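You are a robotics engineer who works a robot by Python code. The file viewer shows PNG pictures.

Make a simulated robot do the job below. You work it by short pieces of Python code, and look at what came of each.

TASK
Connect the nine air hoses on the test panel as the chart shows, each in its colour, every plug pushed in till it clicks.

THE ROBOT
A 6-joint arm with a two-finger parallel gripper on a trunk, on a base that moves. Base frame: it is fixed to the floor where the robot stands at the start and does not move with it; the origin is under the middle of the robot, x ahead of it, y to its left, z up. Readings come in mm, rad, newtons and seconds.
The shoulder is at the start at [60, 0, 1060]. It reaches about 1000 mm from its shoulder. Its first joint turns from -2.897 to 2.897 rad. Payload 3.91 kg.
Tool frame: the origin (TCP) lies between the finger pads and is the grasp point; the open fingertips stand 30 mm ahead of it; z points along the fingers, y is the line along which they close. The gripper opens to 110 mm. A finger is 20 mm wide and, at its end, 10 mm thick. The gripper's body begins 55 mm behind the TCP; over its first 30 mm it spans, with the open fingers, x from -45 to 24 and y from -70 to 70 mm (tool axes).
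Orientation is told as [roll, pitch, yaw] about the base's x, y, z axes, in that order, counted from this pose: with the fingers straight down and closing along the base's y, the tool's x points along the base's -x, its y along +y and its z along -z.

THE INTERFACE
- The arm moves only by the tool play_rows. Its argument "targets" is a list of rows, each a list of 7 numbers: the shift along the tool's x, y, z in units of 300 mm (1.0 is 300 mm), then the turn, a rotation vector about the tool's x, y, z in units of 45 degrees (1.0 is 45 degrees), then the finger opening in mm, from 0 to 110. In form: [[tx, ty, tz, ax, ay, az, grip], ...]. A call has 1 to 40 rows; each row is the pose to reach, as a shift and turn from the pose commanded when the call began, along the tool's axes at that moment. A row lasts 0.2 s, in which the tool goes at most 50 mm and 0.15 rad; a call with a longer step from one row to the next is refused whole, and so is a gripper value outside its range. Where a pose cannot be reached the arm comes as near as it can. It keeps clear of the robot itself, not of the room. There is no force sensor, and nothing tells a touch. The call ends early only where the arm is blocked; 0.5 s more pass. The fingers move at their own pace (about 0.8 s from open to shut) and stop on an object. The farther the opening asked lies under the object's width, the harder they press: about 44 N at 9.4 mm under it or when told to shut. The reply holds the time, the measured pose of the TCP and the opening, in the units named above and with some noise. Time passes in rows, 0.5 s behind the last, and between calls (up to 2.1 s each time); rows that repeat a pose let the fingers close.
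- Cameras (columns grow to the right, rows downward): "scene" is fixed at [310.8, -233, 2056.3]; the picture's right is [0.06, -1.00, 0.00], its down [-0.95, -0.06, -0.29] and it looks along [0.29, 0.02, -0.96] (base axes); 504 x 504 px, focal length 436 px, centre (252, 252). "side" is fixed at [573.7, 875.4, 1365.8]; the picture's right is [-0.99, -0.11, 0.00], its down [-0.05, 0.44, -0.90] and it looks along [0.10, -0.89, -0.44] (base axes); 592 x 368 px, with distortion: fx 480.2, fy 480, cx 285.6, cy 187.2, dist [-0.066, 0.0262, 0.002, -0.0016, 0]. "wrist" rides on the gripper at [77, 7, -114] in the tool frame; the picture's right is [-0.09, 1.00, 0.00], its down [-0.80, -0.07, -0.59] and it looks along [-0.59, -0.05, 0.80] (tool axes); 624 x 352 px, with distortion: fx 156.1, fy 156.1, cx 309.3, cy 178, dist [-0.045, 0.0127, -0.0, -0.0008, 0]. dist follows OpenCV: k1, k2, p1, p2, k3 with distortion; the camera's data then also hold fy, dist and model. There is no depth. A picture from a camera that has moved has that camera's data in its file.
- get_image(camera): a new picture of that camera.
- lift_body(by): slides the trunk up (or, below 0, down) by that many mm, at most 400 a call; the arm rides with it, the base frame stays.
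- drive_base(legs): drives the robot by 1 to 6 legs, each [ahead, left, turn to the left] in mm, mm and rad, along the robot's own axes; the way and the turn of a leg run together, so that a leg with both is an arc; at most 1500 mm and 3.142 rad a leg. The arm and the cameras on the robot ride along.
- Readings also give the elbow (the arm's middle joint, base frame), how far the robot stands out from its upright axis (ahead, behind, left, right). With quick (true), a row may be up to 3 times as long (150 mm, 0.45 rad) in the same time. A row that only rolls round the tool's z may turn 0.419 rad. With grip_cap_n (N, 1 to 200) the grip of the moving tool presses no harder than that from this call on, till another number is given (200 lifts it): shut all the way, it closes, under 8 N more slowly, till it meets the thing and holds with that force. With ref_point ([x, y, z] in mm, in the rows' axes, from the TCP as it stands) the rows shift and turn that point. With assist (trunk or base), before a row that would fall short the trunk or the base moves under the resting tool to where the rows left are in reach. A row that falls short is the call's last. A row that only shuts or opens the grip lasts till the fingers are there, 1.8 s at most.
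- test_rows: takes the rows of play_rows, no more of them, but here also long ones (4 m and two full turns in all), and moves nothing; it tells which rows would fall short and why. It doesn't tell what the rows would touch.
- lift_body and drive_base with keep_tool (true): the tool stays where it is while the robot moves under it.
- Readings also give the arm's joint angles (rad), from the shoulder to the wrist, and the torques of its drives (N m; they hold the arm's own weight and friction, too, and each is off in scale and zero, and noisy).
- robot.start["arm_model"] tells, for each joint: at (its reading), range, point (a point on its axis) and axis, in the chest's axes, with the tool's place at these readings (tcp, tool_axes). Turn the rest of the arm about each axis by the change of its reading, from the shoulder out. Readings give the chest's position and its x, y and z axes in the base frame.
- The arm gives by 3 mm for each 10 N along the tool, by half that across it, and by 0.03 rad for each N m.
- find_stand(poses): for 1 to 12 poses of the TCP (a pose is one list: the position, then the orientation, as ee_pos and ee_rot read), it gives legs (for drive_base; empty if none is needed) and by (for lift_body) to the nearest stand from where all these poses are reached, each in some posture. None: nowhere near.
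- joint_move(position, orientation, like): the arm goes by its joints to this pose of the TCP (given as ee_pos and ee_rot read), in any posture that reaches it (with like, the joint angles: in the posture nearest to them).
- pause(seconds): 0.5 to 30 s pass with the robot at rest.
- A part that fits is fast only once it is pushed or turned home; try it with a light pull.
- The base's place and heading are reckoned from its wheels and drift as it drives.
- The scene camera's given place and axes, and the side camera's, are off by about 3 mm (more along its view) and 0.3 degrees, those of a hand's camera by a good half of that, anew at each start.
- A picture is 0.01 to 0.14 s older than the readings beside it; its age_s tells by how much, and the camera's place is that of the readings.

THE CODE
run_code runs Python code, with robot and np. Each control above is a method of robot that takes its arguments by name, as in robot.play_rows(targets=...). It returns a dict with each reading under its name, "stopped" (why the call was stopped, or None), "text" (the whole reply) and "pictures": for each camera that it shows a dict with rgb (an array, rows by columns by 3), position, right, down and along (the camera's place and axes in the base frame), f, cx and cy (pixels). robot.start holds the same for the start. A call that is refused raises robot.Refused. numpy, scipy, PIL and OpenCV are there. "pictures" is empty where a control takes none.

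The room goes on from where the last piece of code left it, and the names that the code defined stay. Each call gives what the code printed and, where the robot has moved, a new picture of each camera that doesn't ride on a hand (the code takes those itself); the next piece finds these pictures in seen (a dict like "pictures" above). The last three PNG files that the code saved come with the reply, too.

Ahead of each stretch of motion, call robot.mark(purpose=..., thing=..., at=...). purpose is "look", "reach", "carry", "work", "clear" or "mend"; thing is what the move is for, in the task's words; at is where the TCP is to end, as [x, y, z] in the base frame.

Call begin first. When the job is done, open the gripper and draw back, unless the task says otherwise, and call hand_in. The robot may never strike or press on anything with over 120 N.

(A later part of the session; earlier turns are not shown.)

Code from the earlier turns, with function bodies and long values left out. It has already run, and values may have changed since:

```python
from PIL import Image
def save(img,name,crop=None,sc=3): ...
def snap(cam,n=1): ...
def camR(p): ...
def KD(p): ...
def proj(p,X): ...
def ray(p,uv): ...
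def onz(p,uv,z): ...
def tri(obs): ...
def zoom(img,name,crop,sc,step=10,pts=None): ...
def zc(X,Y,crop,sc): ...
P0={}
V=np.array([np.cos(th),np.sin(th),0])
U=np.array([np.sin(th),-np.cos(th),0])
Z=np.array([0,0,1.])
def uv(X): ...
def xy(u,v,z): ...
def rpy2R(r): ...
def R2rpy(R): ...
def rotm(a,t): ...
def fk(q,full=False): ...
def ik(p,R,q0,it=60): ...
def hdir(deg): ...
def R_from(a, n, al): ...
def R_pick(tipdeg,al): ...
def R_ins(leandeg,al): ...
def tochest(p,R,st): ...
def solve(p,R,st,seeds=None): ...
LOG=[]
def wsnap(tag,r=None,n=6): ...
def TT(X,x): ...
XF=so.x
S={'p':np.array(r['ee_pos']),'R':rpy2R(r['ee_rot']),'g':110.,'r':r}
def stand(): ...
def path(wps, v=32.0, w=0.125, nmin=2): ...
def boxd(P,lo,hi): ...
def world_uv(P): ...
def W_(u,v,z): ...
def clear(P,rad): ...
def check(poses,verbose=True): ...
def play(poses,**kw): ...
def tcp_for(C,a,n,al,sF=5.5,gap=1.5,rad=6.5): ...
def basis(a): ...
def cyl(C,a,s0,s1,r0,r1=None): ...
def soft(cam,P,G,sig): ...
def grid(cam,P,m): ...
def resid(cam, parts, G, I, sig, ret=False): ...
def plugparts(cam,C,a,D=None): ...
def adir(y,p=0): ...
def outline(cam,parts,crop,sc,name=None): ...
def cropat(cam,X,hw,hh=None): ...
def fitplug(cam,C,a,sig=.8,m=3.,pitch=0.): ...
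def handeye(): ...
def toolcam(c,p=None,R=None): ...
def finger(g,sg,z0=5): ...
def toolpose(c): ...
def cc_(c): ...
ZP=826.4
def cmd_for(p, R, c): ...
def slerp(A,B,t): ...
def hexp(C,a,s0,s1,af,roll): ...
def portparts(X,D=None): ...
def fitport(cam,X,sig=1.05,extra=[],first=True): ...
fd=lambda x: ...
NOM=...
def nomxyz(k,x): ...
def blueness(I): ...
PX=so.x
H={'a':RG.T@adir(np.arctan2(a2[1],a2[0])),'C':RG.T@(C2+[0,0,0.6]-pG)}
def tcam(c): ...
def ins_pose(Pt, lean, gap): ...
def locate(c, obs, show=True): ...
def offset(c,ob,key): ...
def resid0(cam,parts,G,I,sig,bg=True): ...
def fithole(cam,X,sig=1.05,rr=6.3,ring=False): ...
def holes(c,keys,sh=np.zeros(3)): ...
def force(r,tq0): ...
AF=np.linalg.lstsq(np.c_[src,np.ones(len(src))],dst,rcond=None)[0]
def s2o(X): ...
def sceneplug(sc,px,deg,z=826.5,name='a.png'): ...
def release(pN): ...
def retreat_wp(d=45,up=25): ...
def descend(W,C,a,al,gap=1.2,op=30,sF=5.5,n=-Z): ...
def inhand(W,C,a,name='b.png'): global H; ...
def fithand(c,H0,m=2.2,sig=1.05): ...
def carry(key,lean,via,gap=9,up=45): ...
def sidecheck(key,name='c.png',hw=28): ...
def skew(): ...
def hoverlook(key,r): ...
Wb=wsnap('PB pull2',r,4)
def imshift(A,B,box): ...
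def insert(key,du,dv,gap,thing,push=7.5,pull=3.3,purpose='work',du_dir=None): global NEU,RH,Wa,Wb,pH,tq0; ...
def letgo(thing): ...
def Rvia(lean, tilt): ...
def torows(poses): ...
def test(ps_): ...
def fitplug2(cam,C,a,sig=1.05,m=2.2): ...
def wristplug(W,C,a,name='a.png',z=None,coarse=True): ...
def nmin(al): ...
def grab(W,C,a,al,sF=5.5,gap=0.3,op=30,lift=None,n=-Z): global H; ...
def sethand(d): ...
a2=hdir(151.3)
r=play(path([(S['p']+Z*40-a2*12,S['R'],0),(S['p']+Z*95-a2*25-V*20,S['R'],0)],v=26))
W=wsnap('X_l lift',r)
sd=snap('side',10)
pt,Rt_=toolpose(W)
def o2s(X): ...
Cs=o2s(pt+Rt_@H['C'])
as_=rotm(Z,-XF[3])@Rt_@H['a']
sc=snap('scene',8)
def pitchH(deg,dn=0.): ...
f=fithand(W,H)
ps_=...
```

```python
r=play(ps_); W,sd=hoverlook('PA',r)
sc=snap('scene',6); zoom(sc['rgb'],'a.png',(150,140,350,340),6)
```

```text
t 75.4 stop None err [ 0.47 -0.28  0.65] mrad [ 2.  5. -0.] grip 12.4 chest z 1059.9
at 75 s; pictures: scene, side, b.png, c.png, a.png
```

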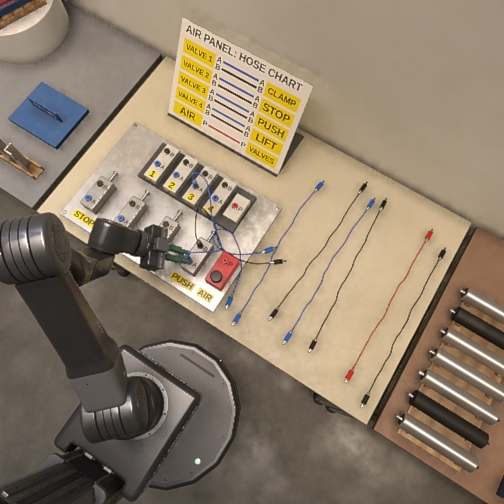

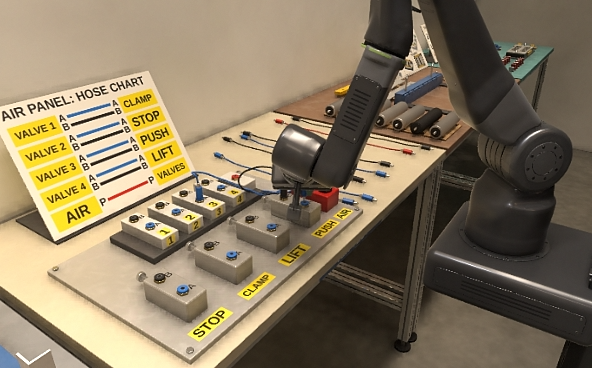

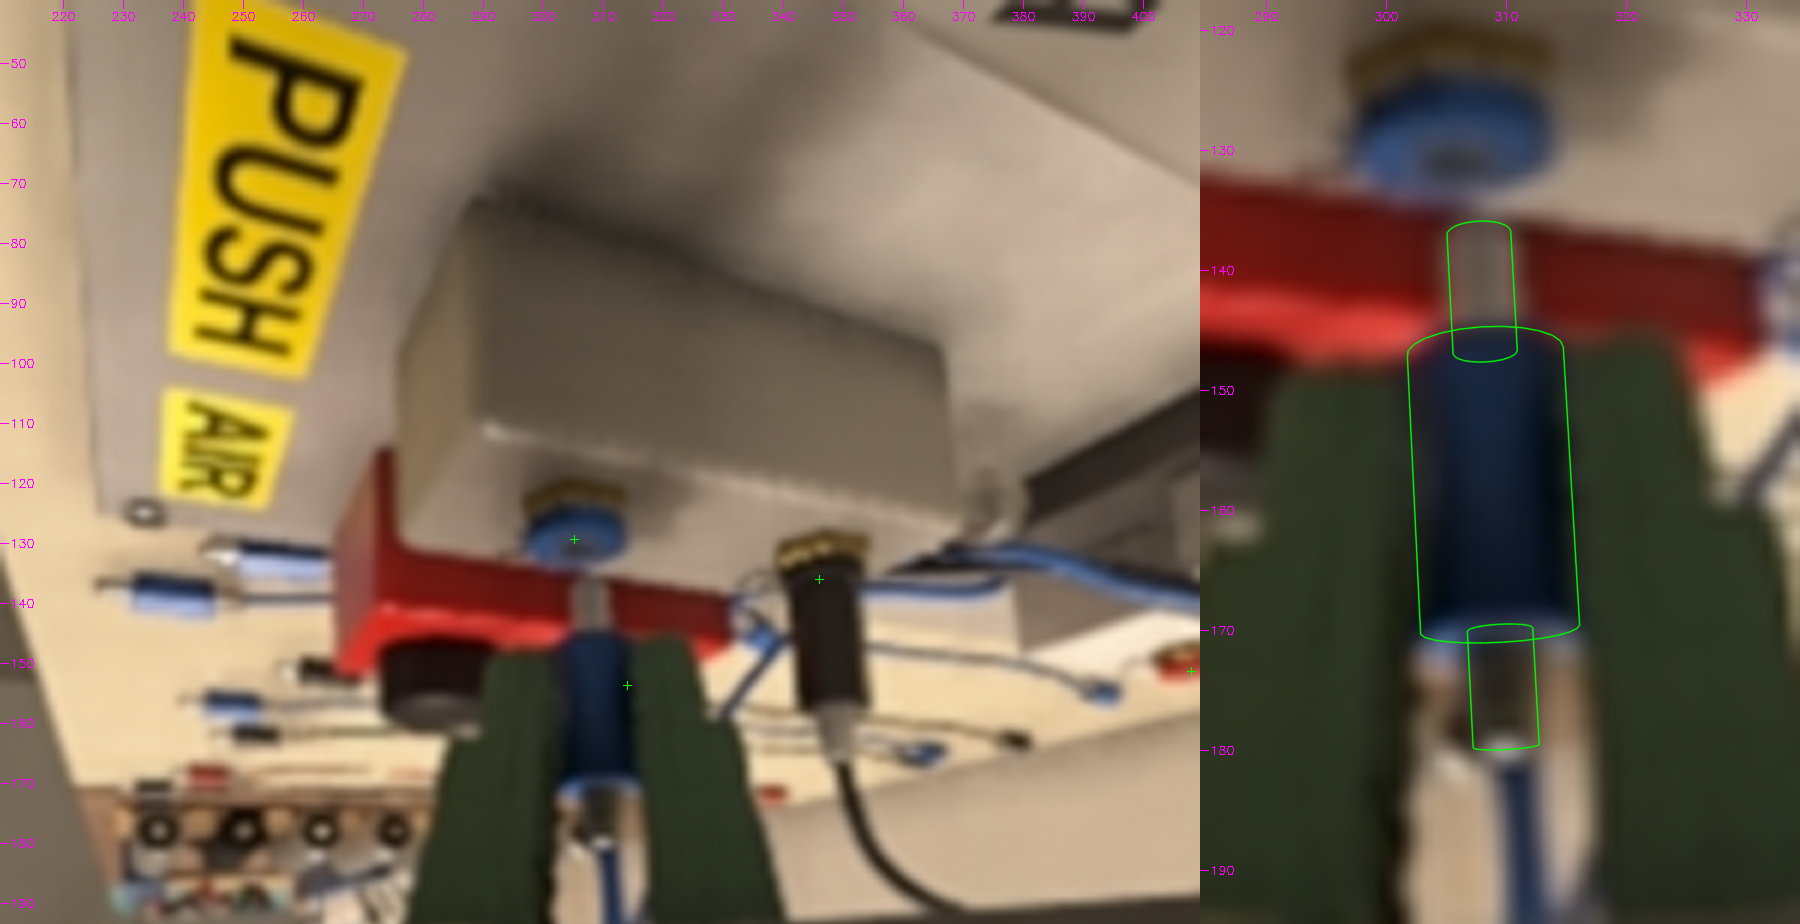

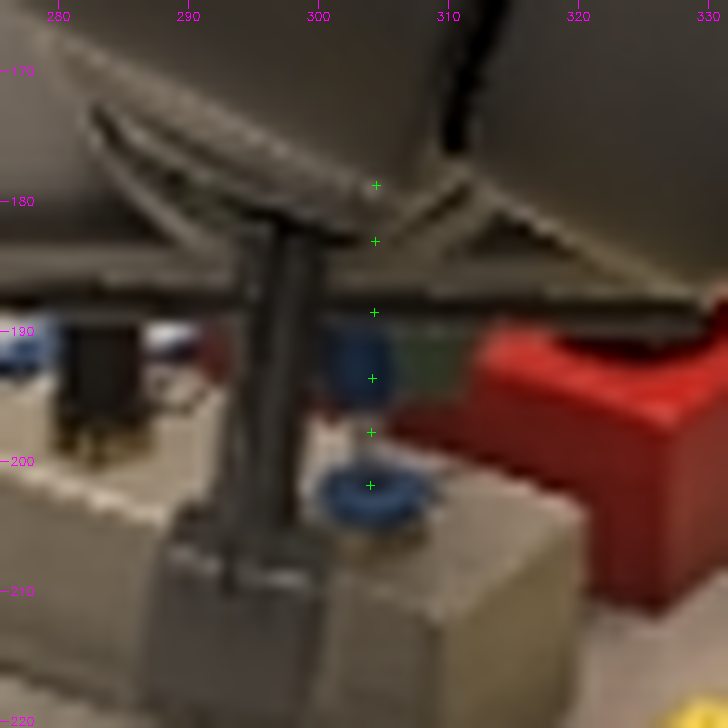

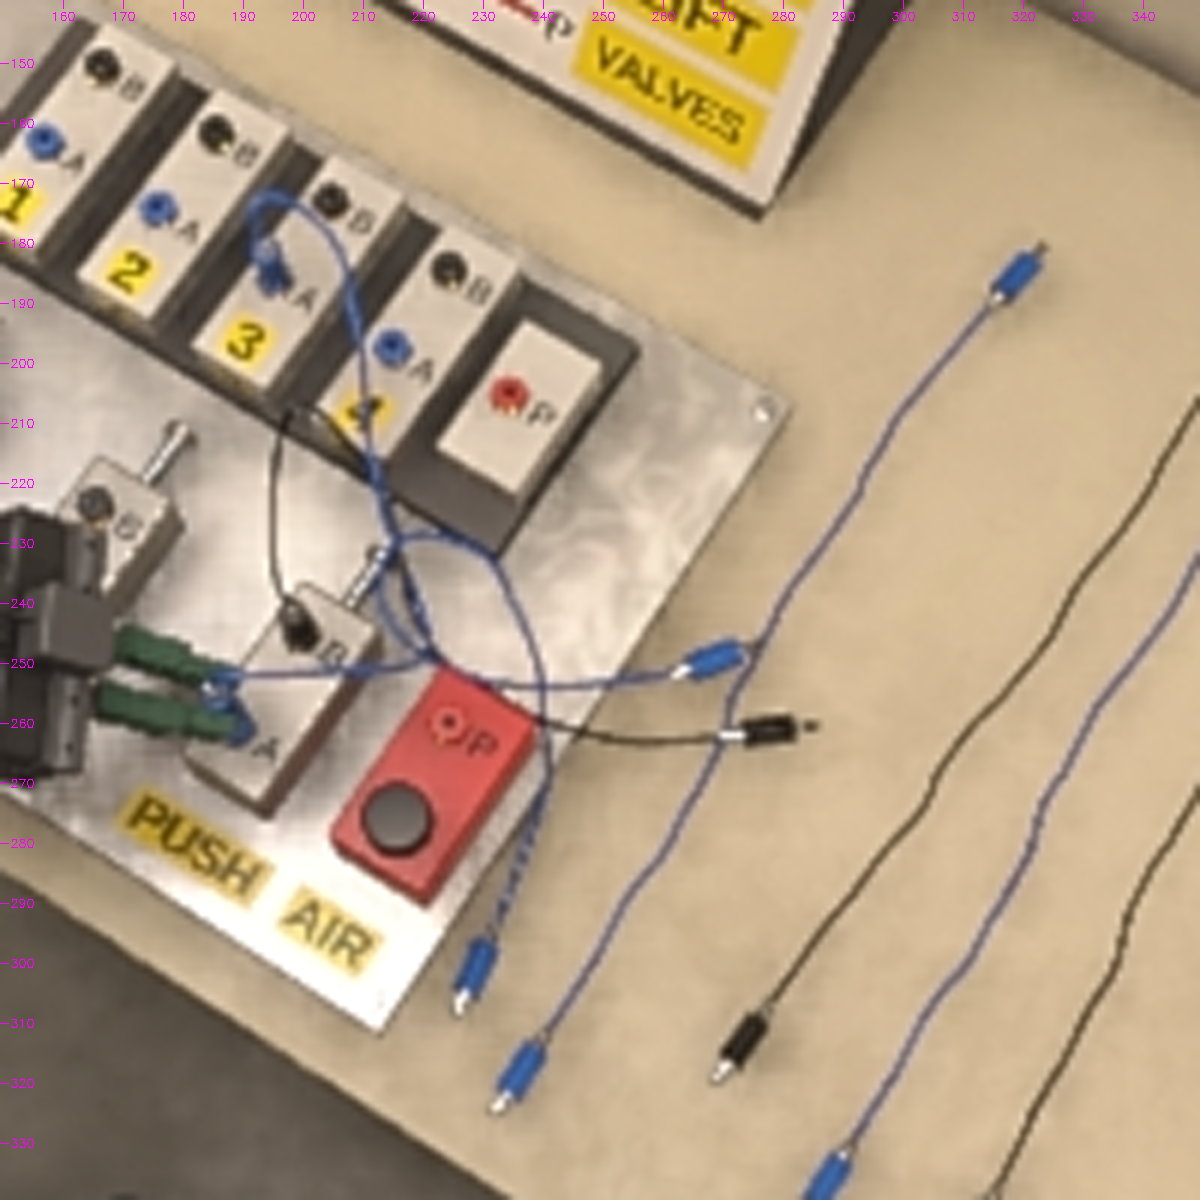

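```python
zoom(W['rgb'],'b.png',(280,0,624,200),4,step=20,pts=proj(cc_(W),[nomxyz(k,PX) for k in NOM]))
ob,im=holes(W,['PA','LA','LB'],np.array([0,0,1.5])); Image.fromarray(im).save('a.png'); print(ob); d=offset(W,ob,'PA')
zoom(sc['rgb'],'c.png',cropat(sc,P0['PA']+Z*20,16),24,pts=proj(sc,[P0['PA']+Z*h for h in(0,20,43,53)]))
```

```text
{'PA': (array([306.24, 130.98]), 0.2), 'LA': (array([439.2 ,  11.16]), 0.2), 'LB': (array([489.56,  61.85]), 0.35)}
shift [ 1.87  0.52  2.31 -0.85 -0.27  4.43] res [ 0.4  0.1 -0.4 -0.1  0.5  0.2]
port - tip: u 0.27 v -1.21 z -6.51 tilt [ 0.16 -0.31]
at 75 s; pictures: b.png, a.png, c.png
```

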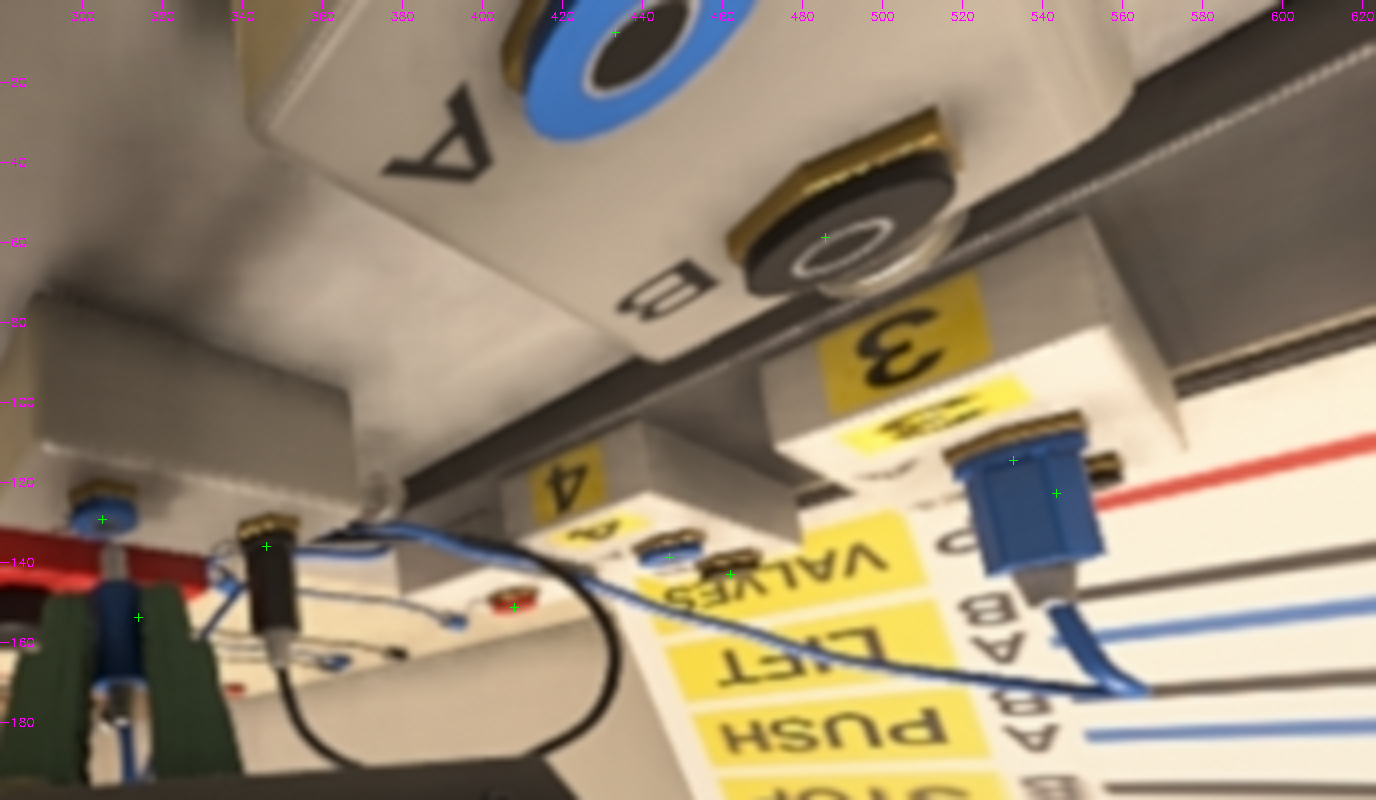

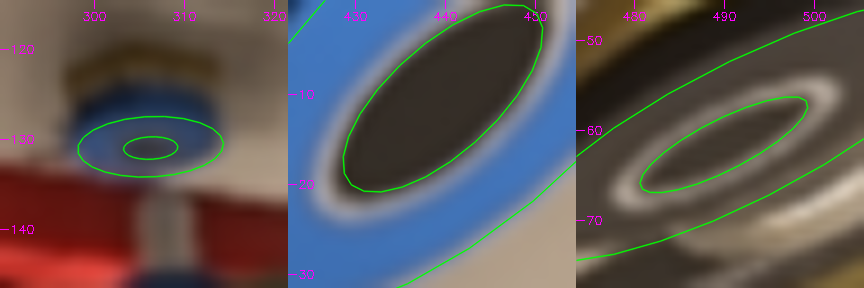

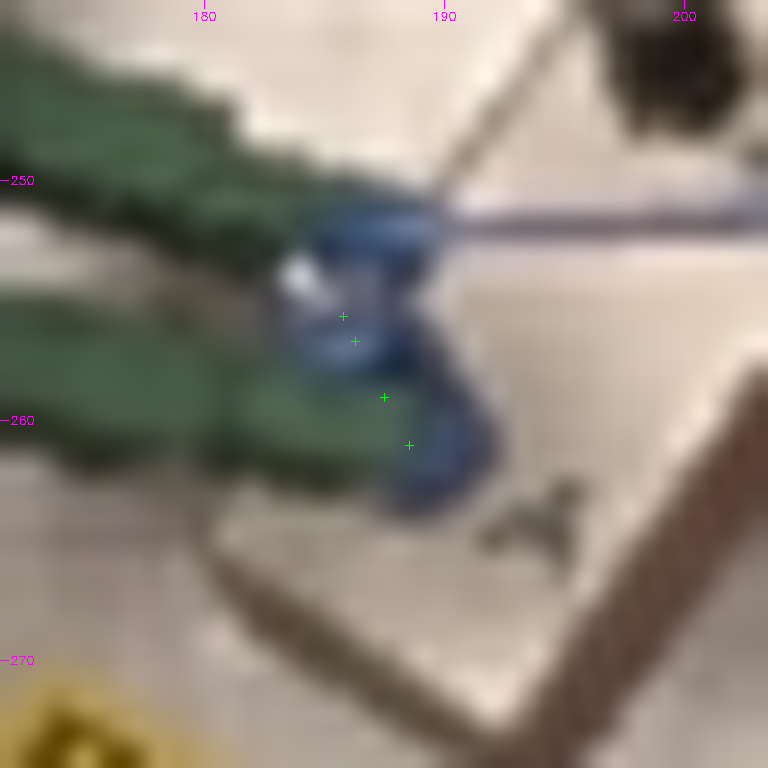

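```python
robot.mark(purpose='work',thing='blue hose plug into PUSH A',at=(S['p']-Z*17).round().tolist())
pH=S['p']+0.8*U-1.1*V; RH=S['R']; tq0=np.array(S['r']['joint torques']); e0=S['r']['ee_pos'][2]-S['p'][2]; Wh=W
r=play([(pH-Z*h,RH,0) for h in(3,7.5,11.5)]); W=wsnap('PA in5',r,4); print(force(r,tq0),r['joint torques'],tq0)
ob,im=holes(W,['LB'],np.array([1.87,.5,2.3])); print(ob)
outline(tcam(W),plugparts(tcam(W),H['C'],H['a']),(285,118,335,195),12,'a.png')
```

```text
t 76.3 stop None err [0.22 1.19 2.25] mrad [-1.  5. -0.] grip 12.2 chest z 1060.3
5.555202857300774 [1.56, -23.65, -0.03, -1.86, -0.13, 0.61, -0.05] [  0.2  -25.45  -0.04  -2.94  -0.57   0.65  -0.02]
{'LB': (array([505.95,  72.12]), 0.35)}
at 76 s; pictures: scene, side, a.png
```

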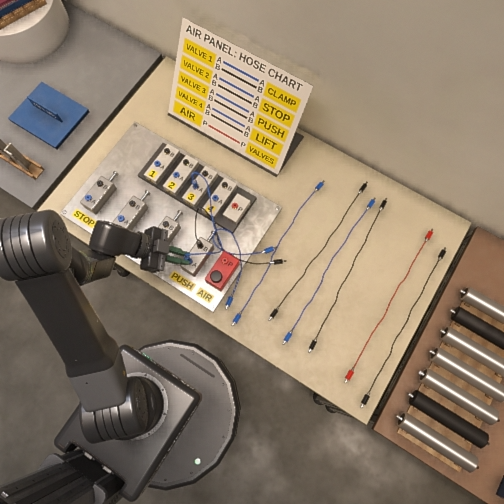

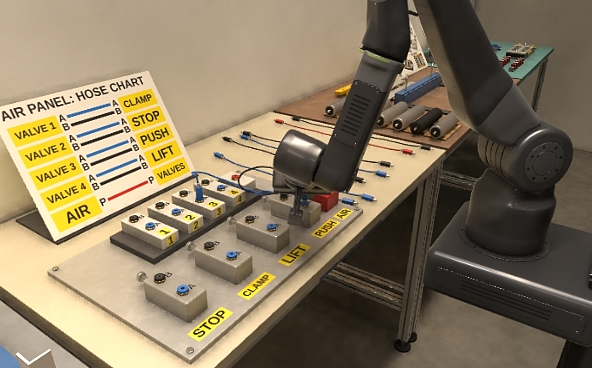

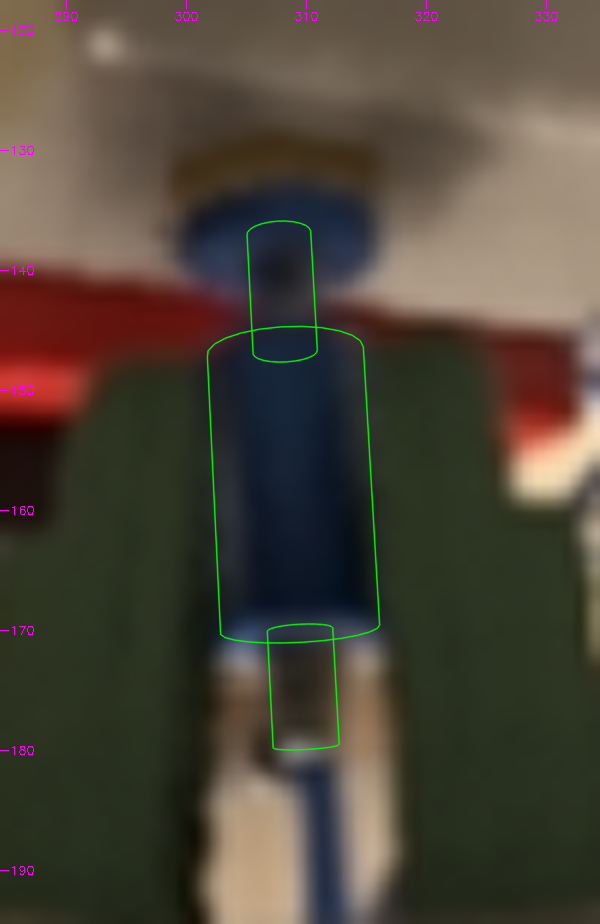

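```python
pH=pH+0.9*hdir(-150); NEU=17.8
r=play([(pH-Z*h,RH,0) for h in(15,19,22.5,25.5)]); Wa=wsnap('PA home',r,4); print('push',force(r,tq0),'give',r['ee_pos'][2]-S['p'][2]-e0,r['joint torques'])
ims=[outline(tcam(Wa),plugparts(tcam(Wa),H['C'],H['a']),(285,118,335,195),11)]
Image.fromarray(np.hstack(ims)).save('a.png')
```

```text
t 77.3 stop None err [1.64 1.09 8.15] mrad [-15.  -0.  -0.] grip 12.2 chest z 1060.2
push 35.86000832644149 give 7.5 [-0.51, -12.93, -0.06, -0.21, 1.23, -2.88, -0.02]
at 77 s; pictures: scene, side, a.png
```

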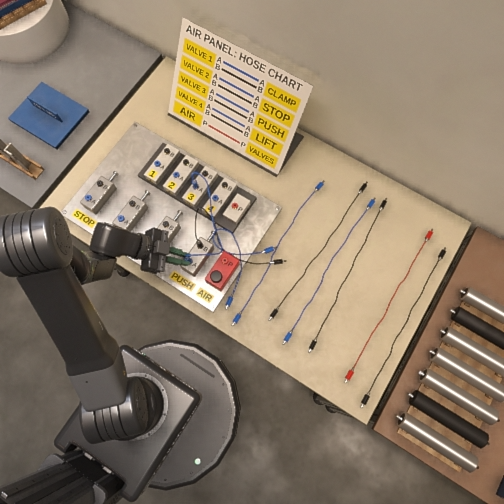

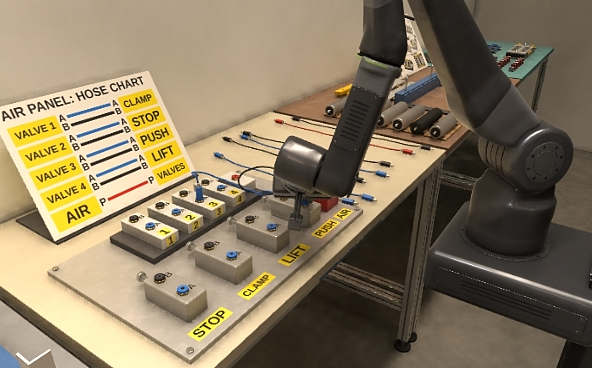

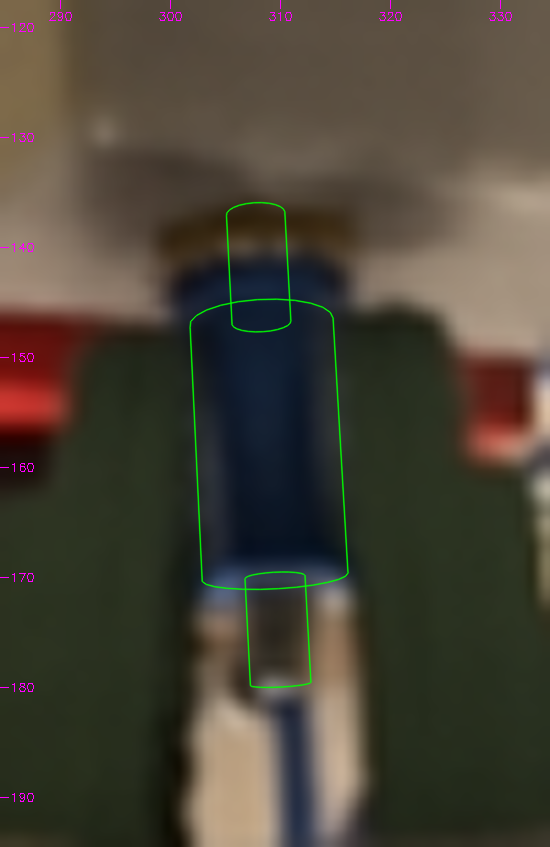

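```python
for hs in ((19.5,16.3),(14.8,),(13.3,),(12.0,)):
    r=play([(pH-Z*h,RH,0) for h in hs]); Wc_=wsnap('PA step',r,4); sh=imshift(Wa,Wc_,(290,124,320,142))
    print('   h',hs[-1],'F %.1f'%force(r,tq0),'give %.1f'%(r['ee_pos'][2]-S['p'][2]-e0),'port',sh,'plug',imshift(Wa,Wc_,(304,166,314,183)),r['joint torques'])
    if sh[1]<-1.0: break
outline(tcam(Wc_),plugparts(tcam(Wc_),H['C'],H['a']),(285,118,335,195),11,'a.png');
```

```text
t 77.9 stop None err [ 1.04 -0.31 -0.65] mrad [ 4.  5. -2.] grip 12.2 chest z 1059.4
   h 16.3 F -6.9 give -1.3 port (0.12, -0.12, 0.96) plug (0.38, 0.0, 0.84) [0.58, -27.96, -0.02, -3.0, -0.85, 1.58, 0.01]
t 78.8 stop None err [ 1.14 -0.51 -1.95] mrad [10.  6. -1.] grip 12.2 chest z 1059.9
   h 14.8 F -14.9 give -2.6 port (0.12, -0.25, 0.96) plug (0.38, 0.0, 0.82) [1.27, -30.71, -0.12, -3.99, -1.22, 2.44, -0.01]
t 79.8 stop None err [ 1.84 -1.91 -1.75] mrad [15.  7. -1.] grip 12.2 chest z 1059.9
   h 13.3 F -14.4 give -2.4 port (0.0, -1.62, 0.96) plug (0.25, 0.12, 0.8) [1.15, -30.48, -0.02, -4.06, -1.2, 2.65, -0.05]
at 80 s; pictures: scene, side, a.png
```

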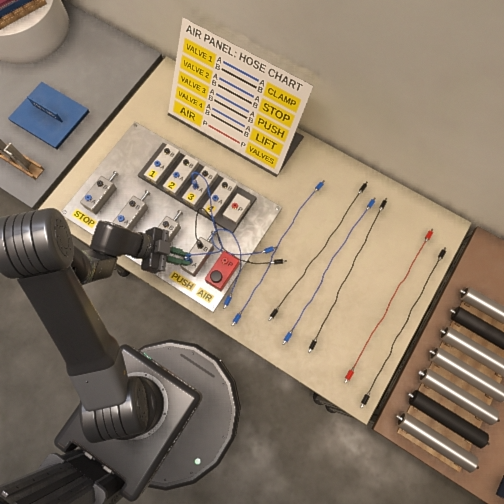

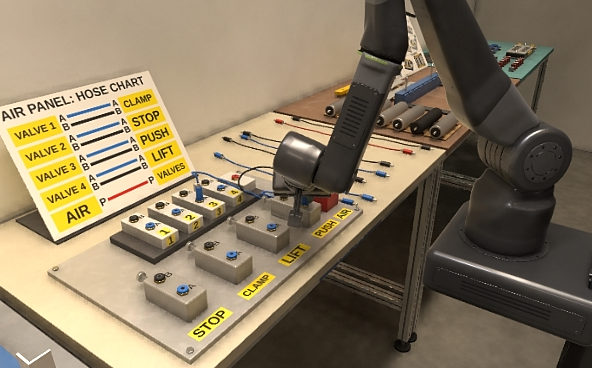

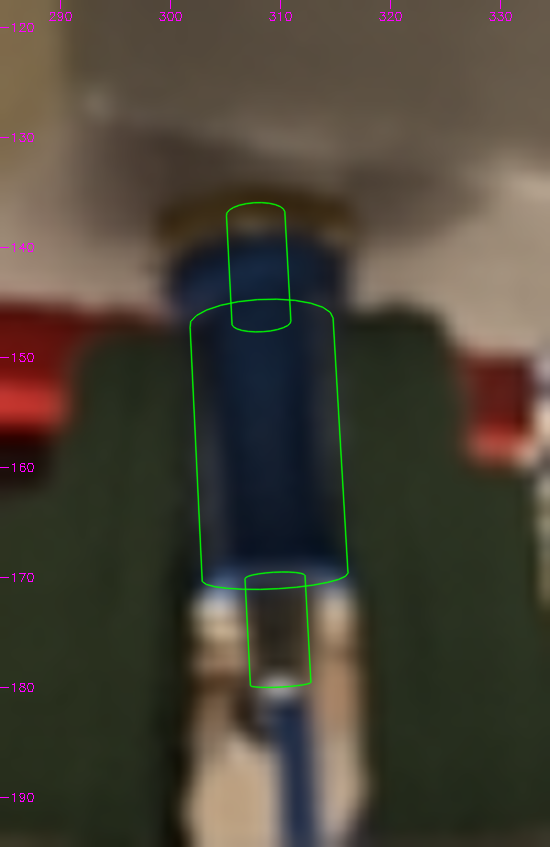

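```python
robot.mark(purpose='mend',thing='blue hose plug that the pull freed from PUSH A',at=(pH-Z*NEU).round().tolist())
r=play([(pH-Z*h,RH,0) for h in(7,0,-3)]); W=wsnap('PA hover2',r)
ob,im=holes(W,['PA','LA','LB'],np.array([1.9,.5,2.3])); d=offset(W,ob,'PA')
outline(tcam(W),plugparts(tcam(W),H['C'],H['a']),(285,118,335,195),11,'a.png');
```

```text
t 80.6 stop None err [ 1.24 -1.81  0.75] mrad [ 1.  4. -1.] grip 12.2 chest z 1061.1
shift [ 0.92 -0.34  3.04 -6.27 -0.12  1.78] res [ 1.1  0.8 -0.2 -0.8 -0.4  1.2]
port - tip: u -0.86 v 0.43 z -9.08 tilt [ 0.32 -0.09]
at 81 s; pictures: scene, side, a.png
```

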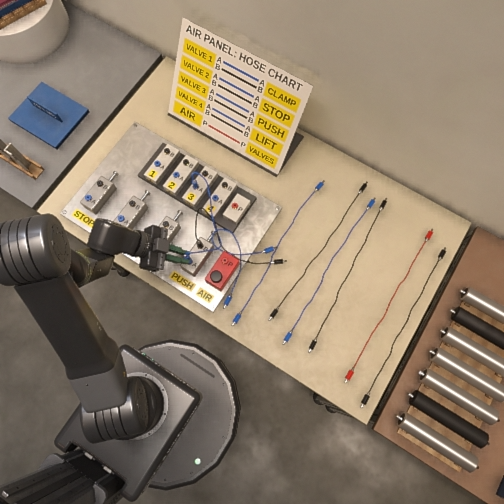

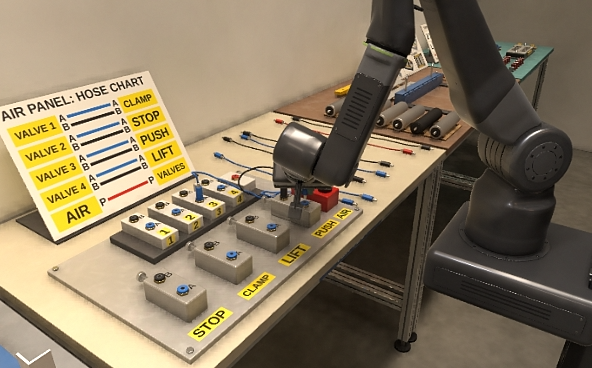

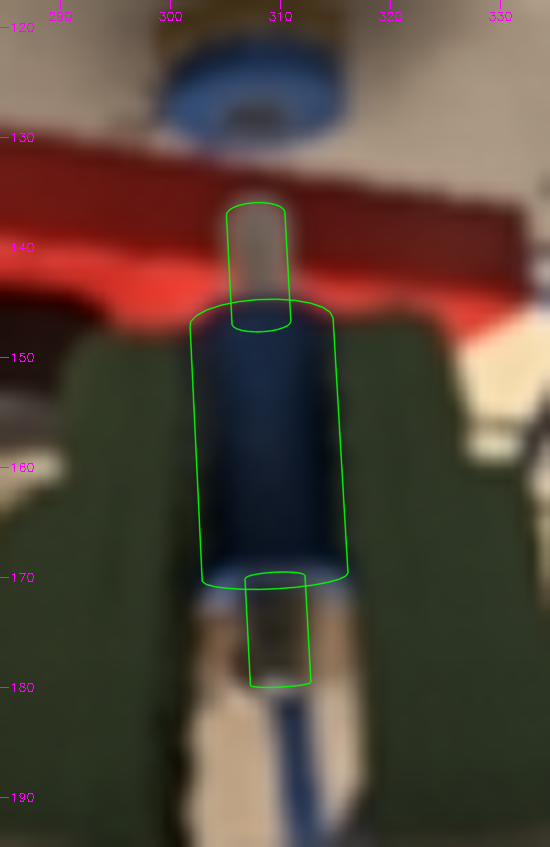

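```python
def insert(key,du,dv,gap,thing,push=7.0,pull=1.3,purpose='work'):
    global pH,RH,tq0,NEU,Wa,Wb
    pH=S['p']+du*U+dv*V; RH=S['R']; tq0=np.array(S['r']['joint torques']); NEU=gap+11.2; e0=S['r']['ee_pos'][2]-S['p'][2]
    robot.mark(purpose=purpose,thing=thing,at=(pH-Z*NEU).round().tolist())
    r=play([(pH-Z*h,RH,0) for h in(max(gap-3,1),gap+1.5,gap+5.5)]); F0=force(r,tq0); g0=r['ee_pos'][2]-S['p'][2]-e0
    print('entering %.1f N give %.1f'%(F0,g0))
    if g0>3.6:
        Wa=wsnap(key+' stuck',r,4); outline(tcam(Wa),plugparts(tcam(Wa),H['C'],H['a']),(285,118,335,195),11,'a.png'); sidecheck(key); print('not entering'); return False
    r=play([(pH-Z*h,RH,0) for h in(gap+10,NEU+push*.45,NEU+push)]); F1=force(r,tq0); Wa=wsnap(key+' home',r,4); g1=r['ee_pos'][2]-S['p'][2]-e0
    print('push %.1f N'%F1,'give %.1f'%g1,r['joint torques'])
    ims=[outline(tcam(Wa),plugparts(tcam(Wa),H['C'],H['a']),(285,122,335,190),11)]; sa=snap('side',6)
    if abs(g1-push)>2.5 or r['gripper_width']<11.5:
        Image.fromarray(ims[0]).save('a.png'); sidecheck(key); print('depth not as expected, no pull'); return False
    NEU=NEU+(push-g1)*0.8
    r=play([(pH-Z*(NEU+2),RH,0),(pH-Z*(NEU-pull),RH,0)]); F2=force(r,tq0); Wb=wsnap(key+' pull',r,4); sb=snap('side',6)
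    print('pull %.1f N'%F2,'give %.1f'%(r['ee_pos'][2]-S['p'][2]-e0),r['joint torques'],'port shift px',imshift(Wa,Wb,(296,126,320,143)))
    ims.append(outline(tcam(Wb),plugparts(tcam(Wb),H['C'],H['a']),(285,122,335,190),11)); Image.fromarray(np.hstack(ims)).save('a.png')
    X=P0[key]; Image.fromarray(np.hstack([zoom(q['rgb'],None,cropat(q,X+Z*20,18),16,pts=proj(q,[X+Z*h for h in(0,25,35)])) for q in(sa,sb)])).save('c.png'); return True
insert('PA',-0.3,0.1,9.4,'blue hose plug into PUSH A',purpose='mend')
```

```text
t 81.6 stop None err [0.91 0.78 2.45] mrad [-1.  3.  1.] grip 12.2 chest z 1061.1
entering 4.8 N give 1.7
t 82.3 stop None err [ 0.01 -0.32  7.35] mrad [-13.   1.   1.] grip 12.2 chest z 1060.5
push 33.8 N give 6.6 [-0.46, -13.59, -0.06, -0.37, 1.16, -2.61, -0.05]
t 82.9 stop None err [ 0.01 -0.82 -0.23] mrad [ 2.  5. -2.] grip 12.2 chest z 1060.0
pull -2.0 N give -1.0 [0.57, -26.11, -0.05, -2.97, -0.51, 0.88, 0.02] port shift px (0.12, 0.0, 0.97)
at 83 s; pictures: scene, side, a.png, c.png
```

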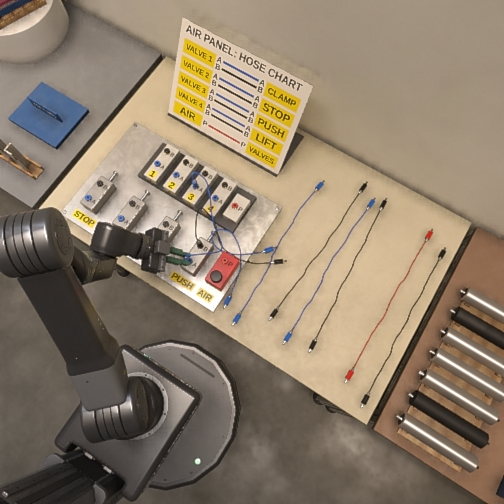

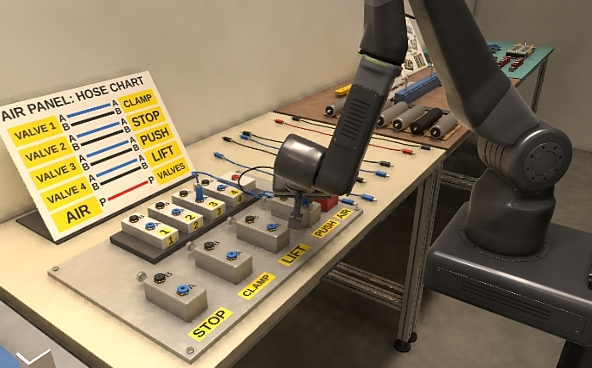

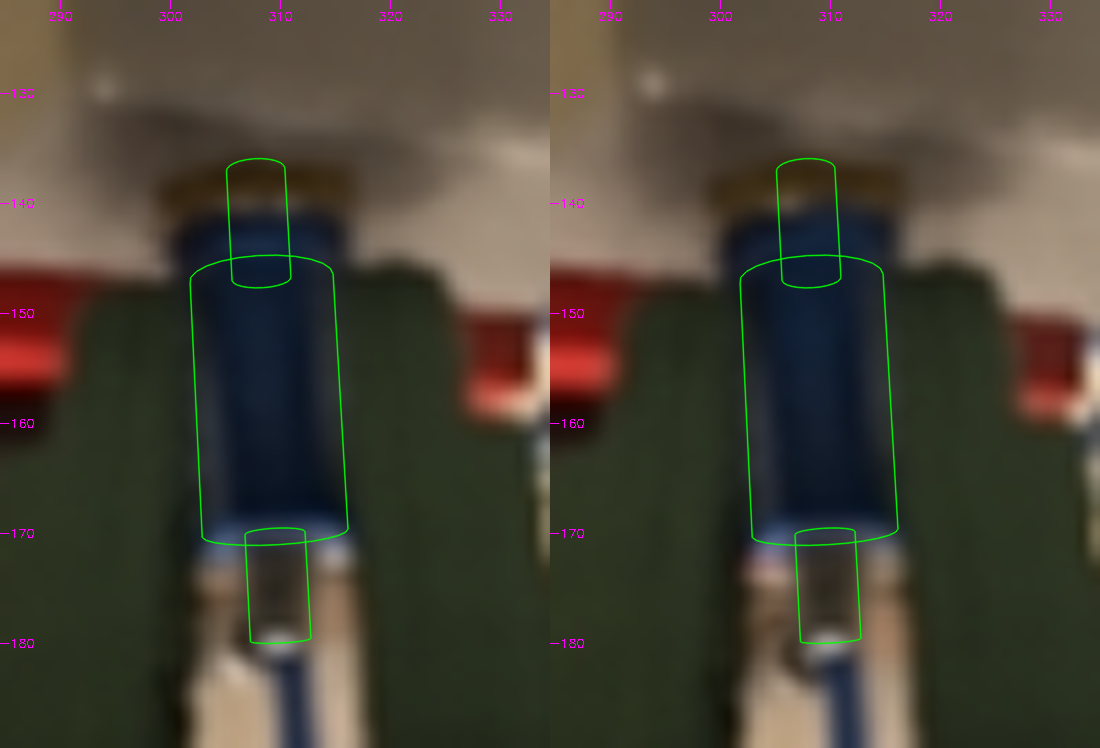

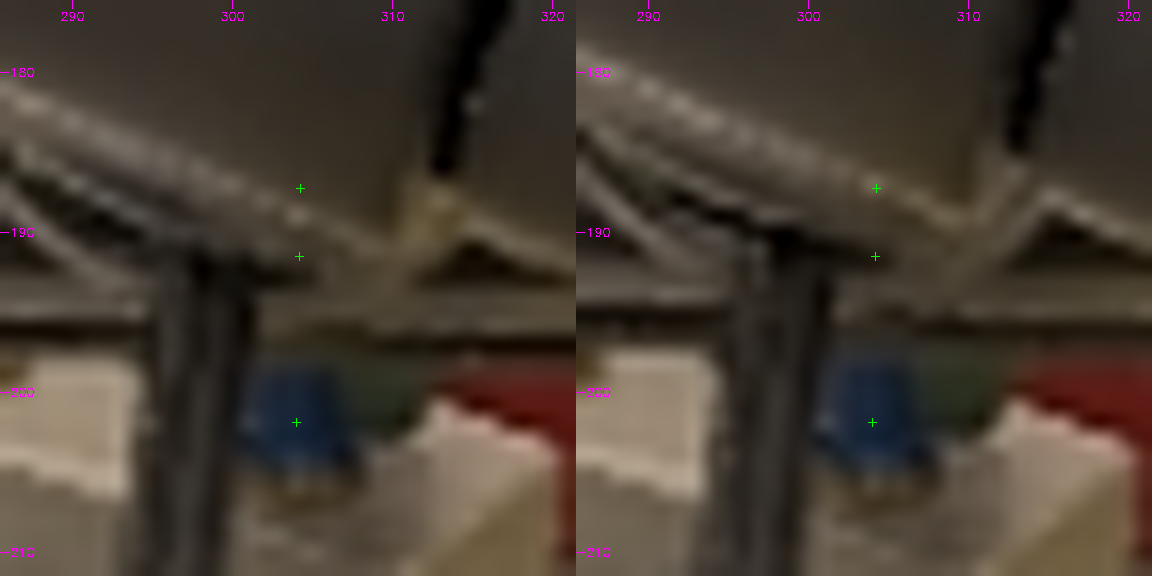

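```python
letgo('blue hose plug in PUSH A')
w0=retreat_wp(40,30)
ps_=path([w0,(W_(400,-45,1035),Rvia(-135,-10),32),(W_(480,-20,1030),Rvia(-115,10),32)]); check(ps_)
if test(ps_):
    r=play(ps_); W=wsnap('over',r); sc=snap('scene',8); sd=snap('side',8)
    zoom(W['rgb'],'a.png',(150,0,624,230),3,step=20); zoom(sd['rgb'],'c.png',(185,150,385,225),8)
```

```text
t 83.6 stop None err [ 1.61 -0.92  0.77] mrad [-2.  5. -0.] grip 32.0 chest z 1060.4
rows 13 clear (63.4, 'hand', 'cyl2', 0) jointmargin 0.30 maxdq 0.27 min|q5| 0.85 q [-0.08  0.41  1.74  0.09  1.15  0.47]
every row is in reach
t 87.4 stop None err [ 0.88 -0.94  1.1 ] mrad [ 2. -5. -1.] grip 32.0 chest z 1060.2
at 87 s; pictures: scene, side, a.png, c.png
```

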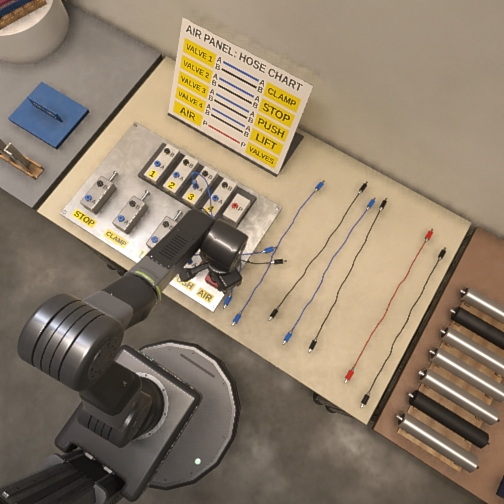

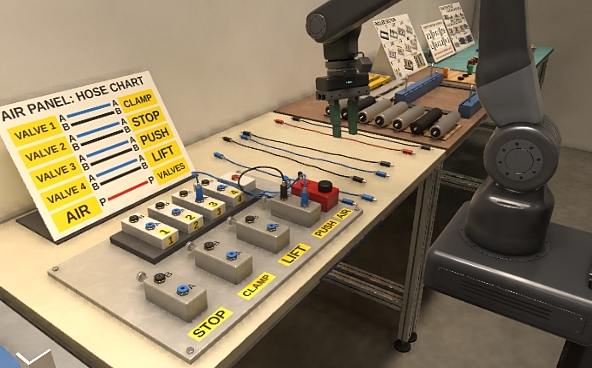

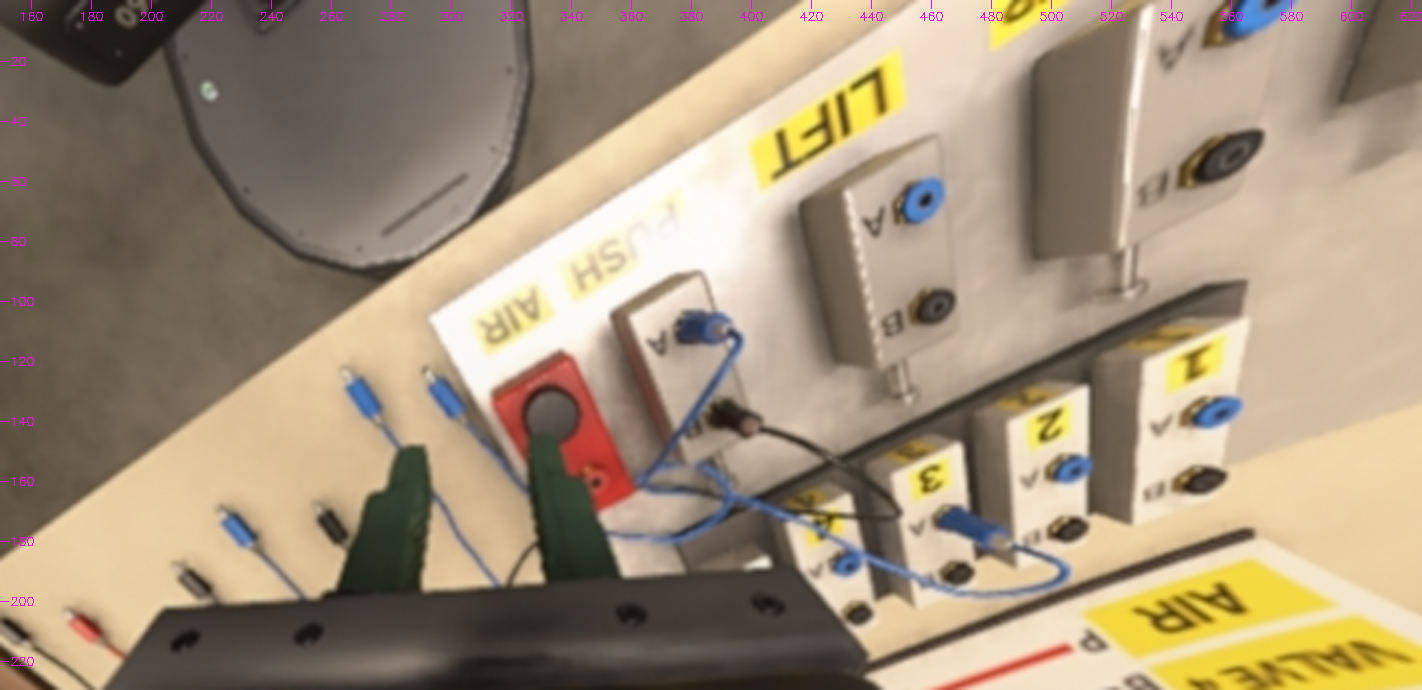

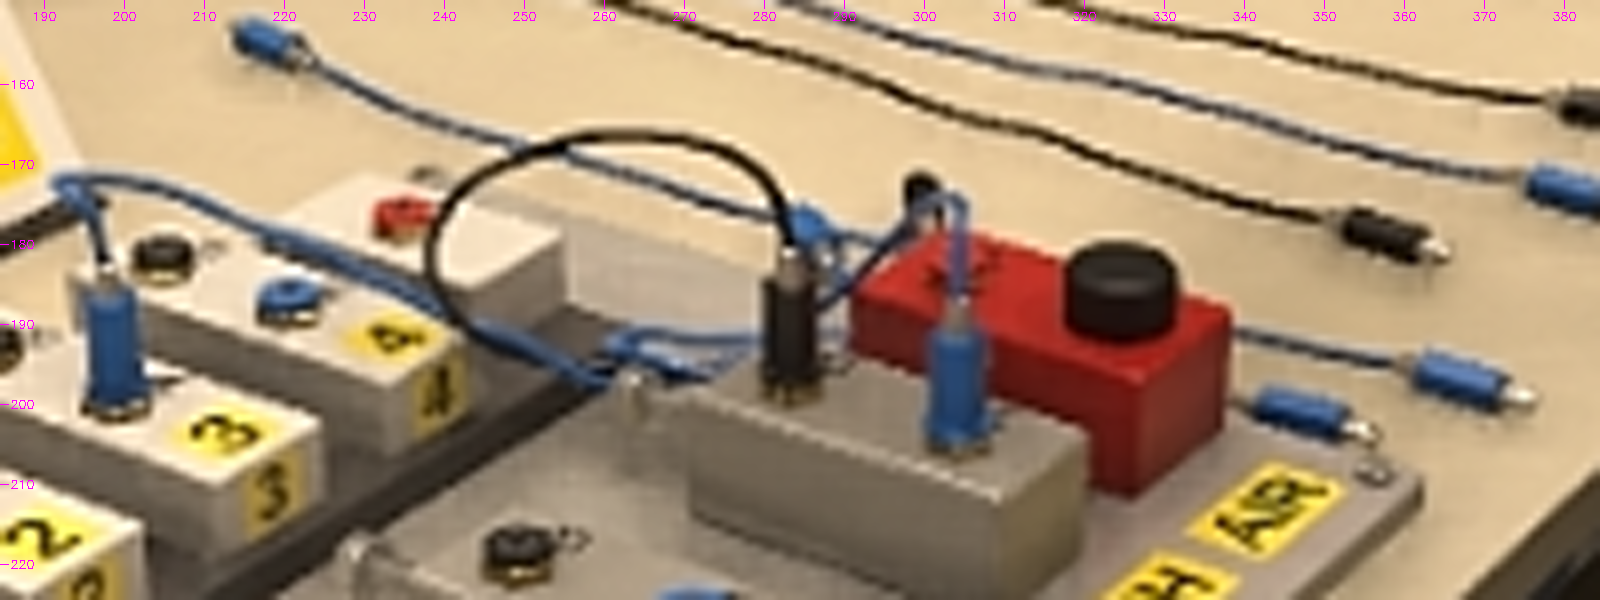

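```python
W=snap('wrist',16); W['r']=LOG[-1]['r']
zoom(W['rgb'],'a.png',(340,135,440,195),14)
zoom(sc['rgb'],'b.png',(215,230,295,330),12)
for px,dg in(((228.3,301.3),-78),((267.7,249.7),52),((277.5,261.3),33)): sceneplug(sc,px,dg,name=None)
c=cc_(W)
for nm,px in(('b1n',(298.5,131.5)),('b2n',(270.5,132))):
    C_,a_,e=fitplug2(c,onz(c,px,ZP),hdir(-78)); print(nm,world_uv(C_),np.degrees(np.arctan2(a_@V,a_@U)))
print(world_uv(onz(c,(293,106),829)),world_uv(onz(c,(313,131),872)),world_uv(onz(c,(338,117),872)),world_uv(onz(c,(333,137),888)))
```

```text
scene plug uv [503.95 -30.21 826.5 ] dir -85.1 e 9.5
scene plug uv [524.84 164.05 826.5 ] dir 48.9 e 11.2
scene plug uv [565.72 146.96 826.5 ] dir 37.3 e 12.3
b1n [[502.05 -29.09 824.4 ]] -81.41516775257577
b2n [[551.55 -56.98 824.4 ]] -87.86078678055405
[[484.23 -76.41 827.  ]] [[470.96 -22.41 870.  ]] [[421.9  -21.51 870.  ]] [[445.     0.97 886.  ]]
at 87 s; pictures: a.png, b.png
```

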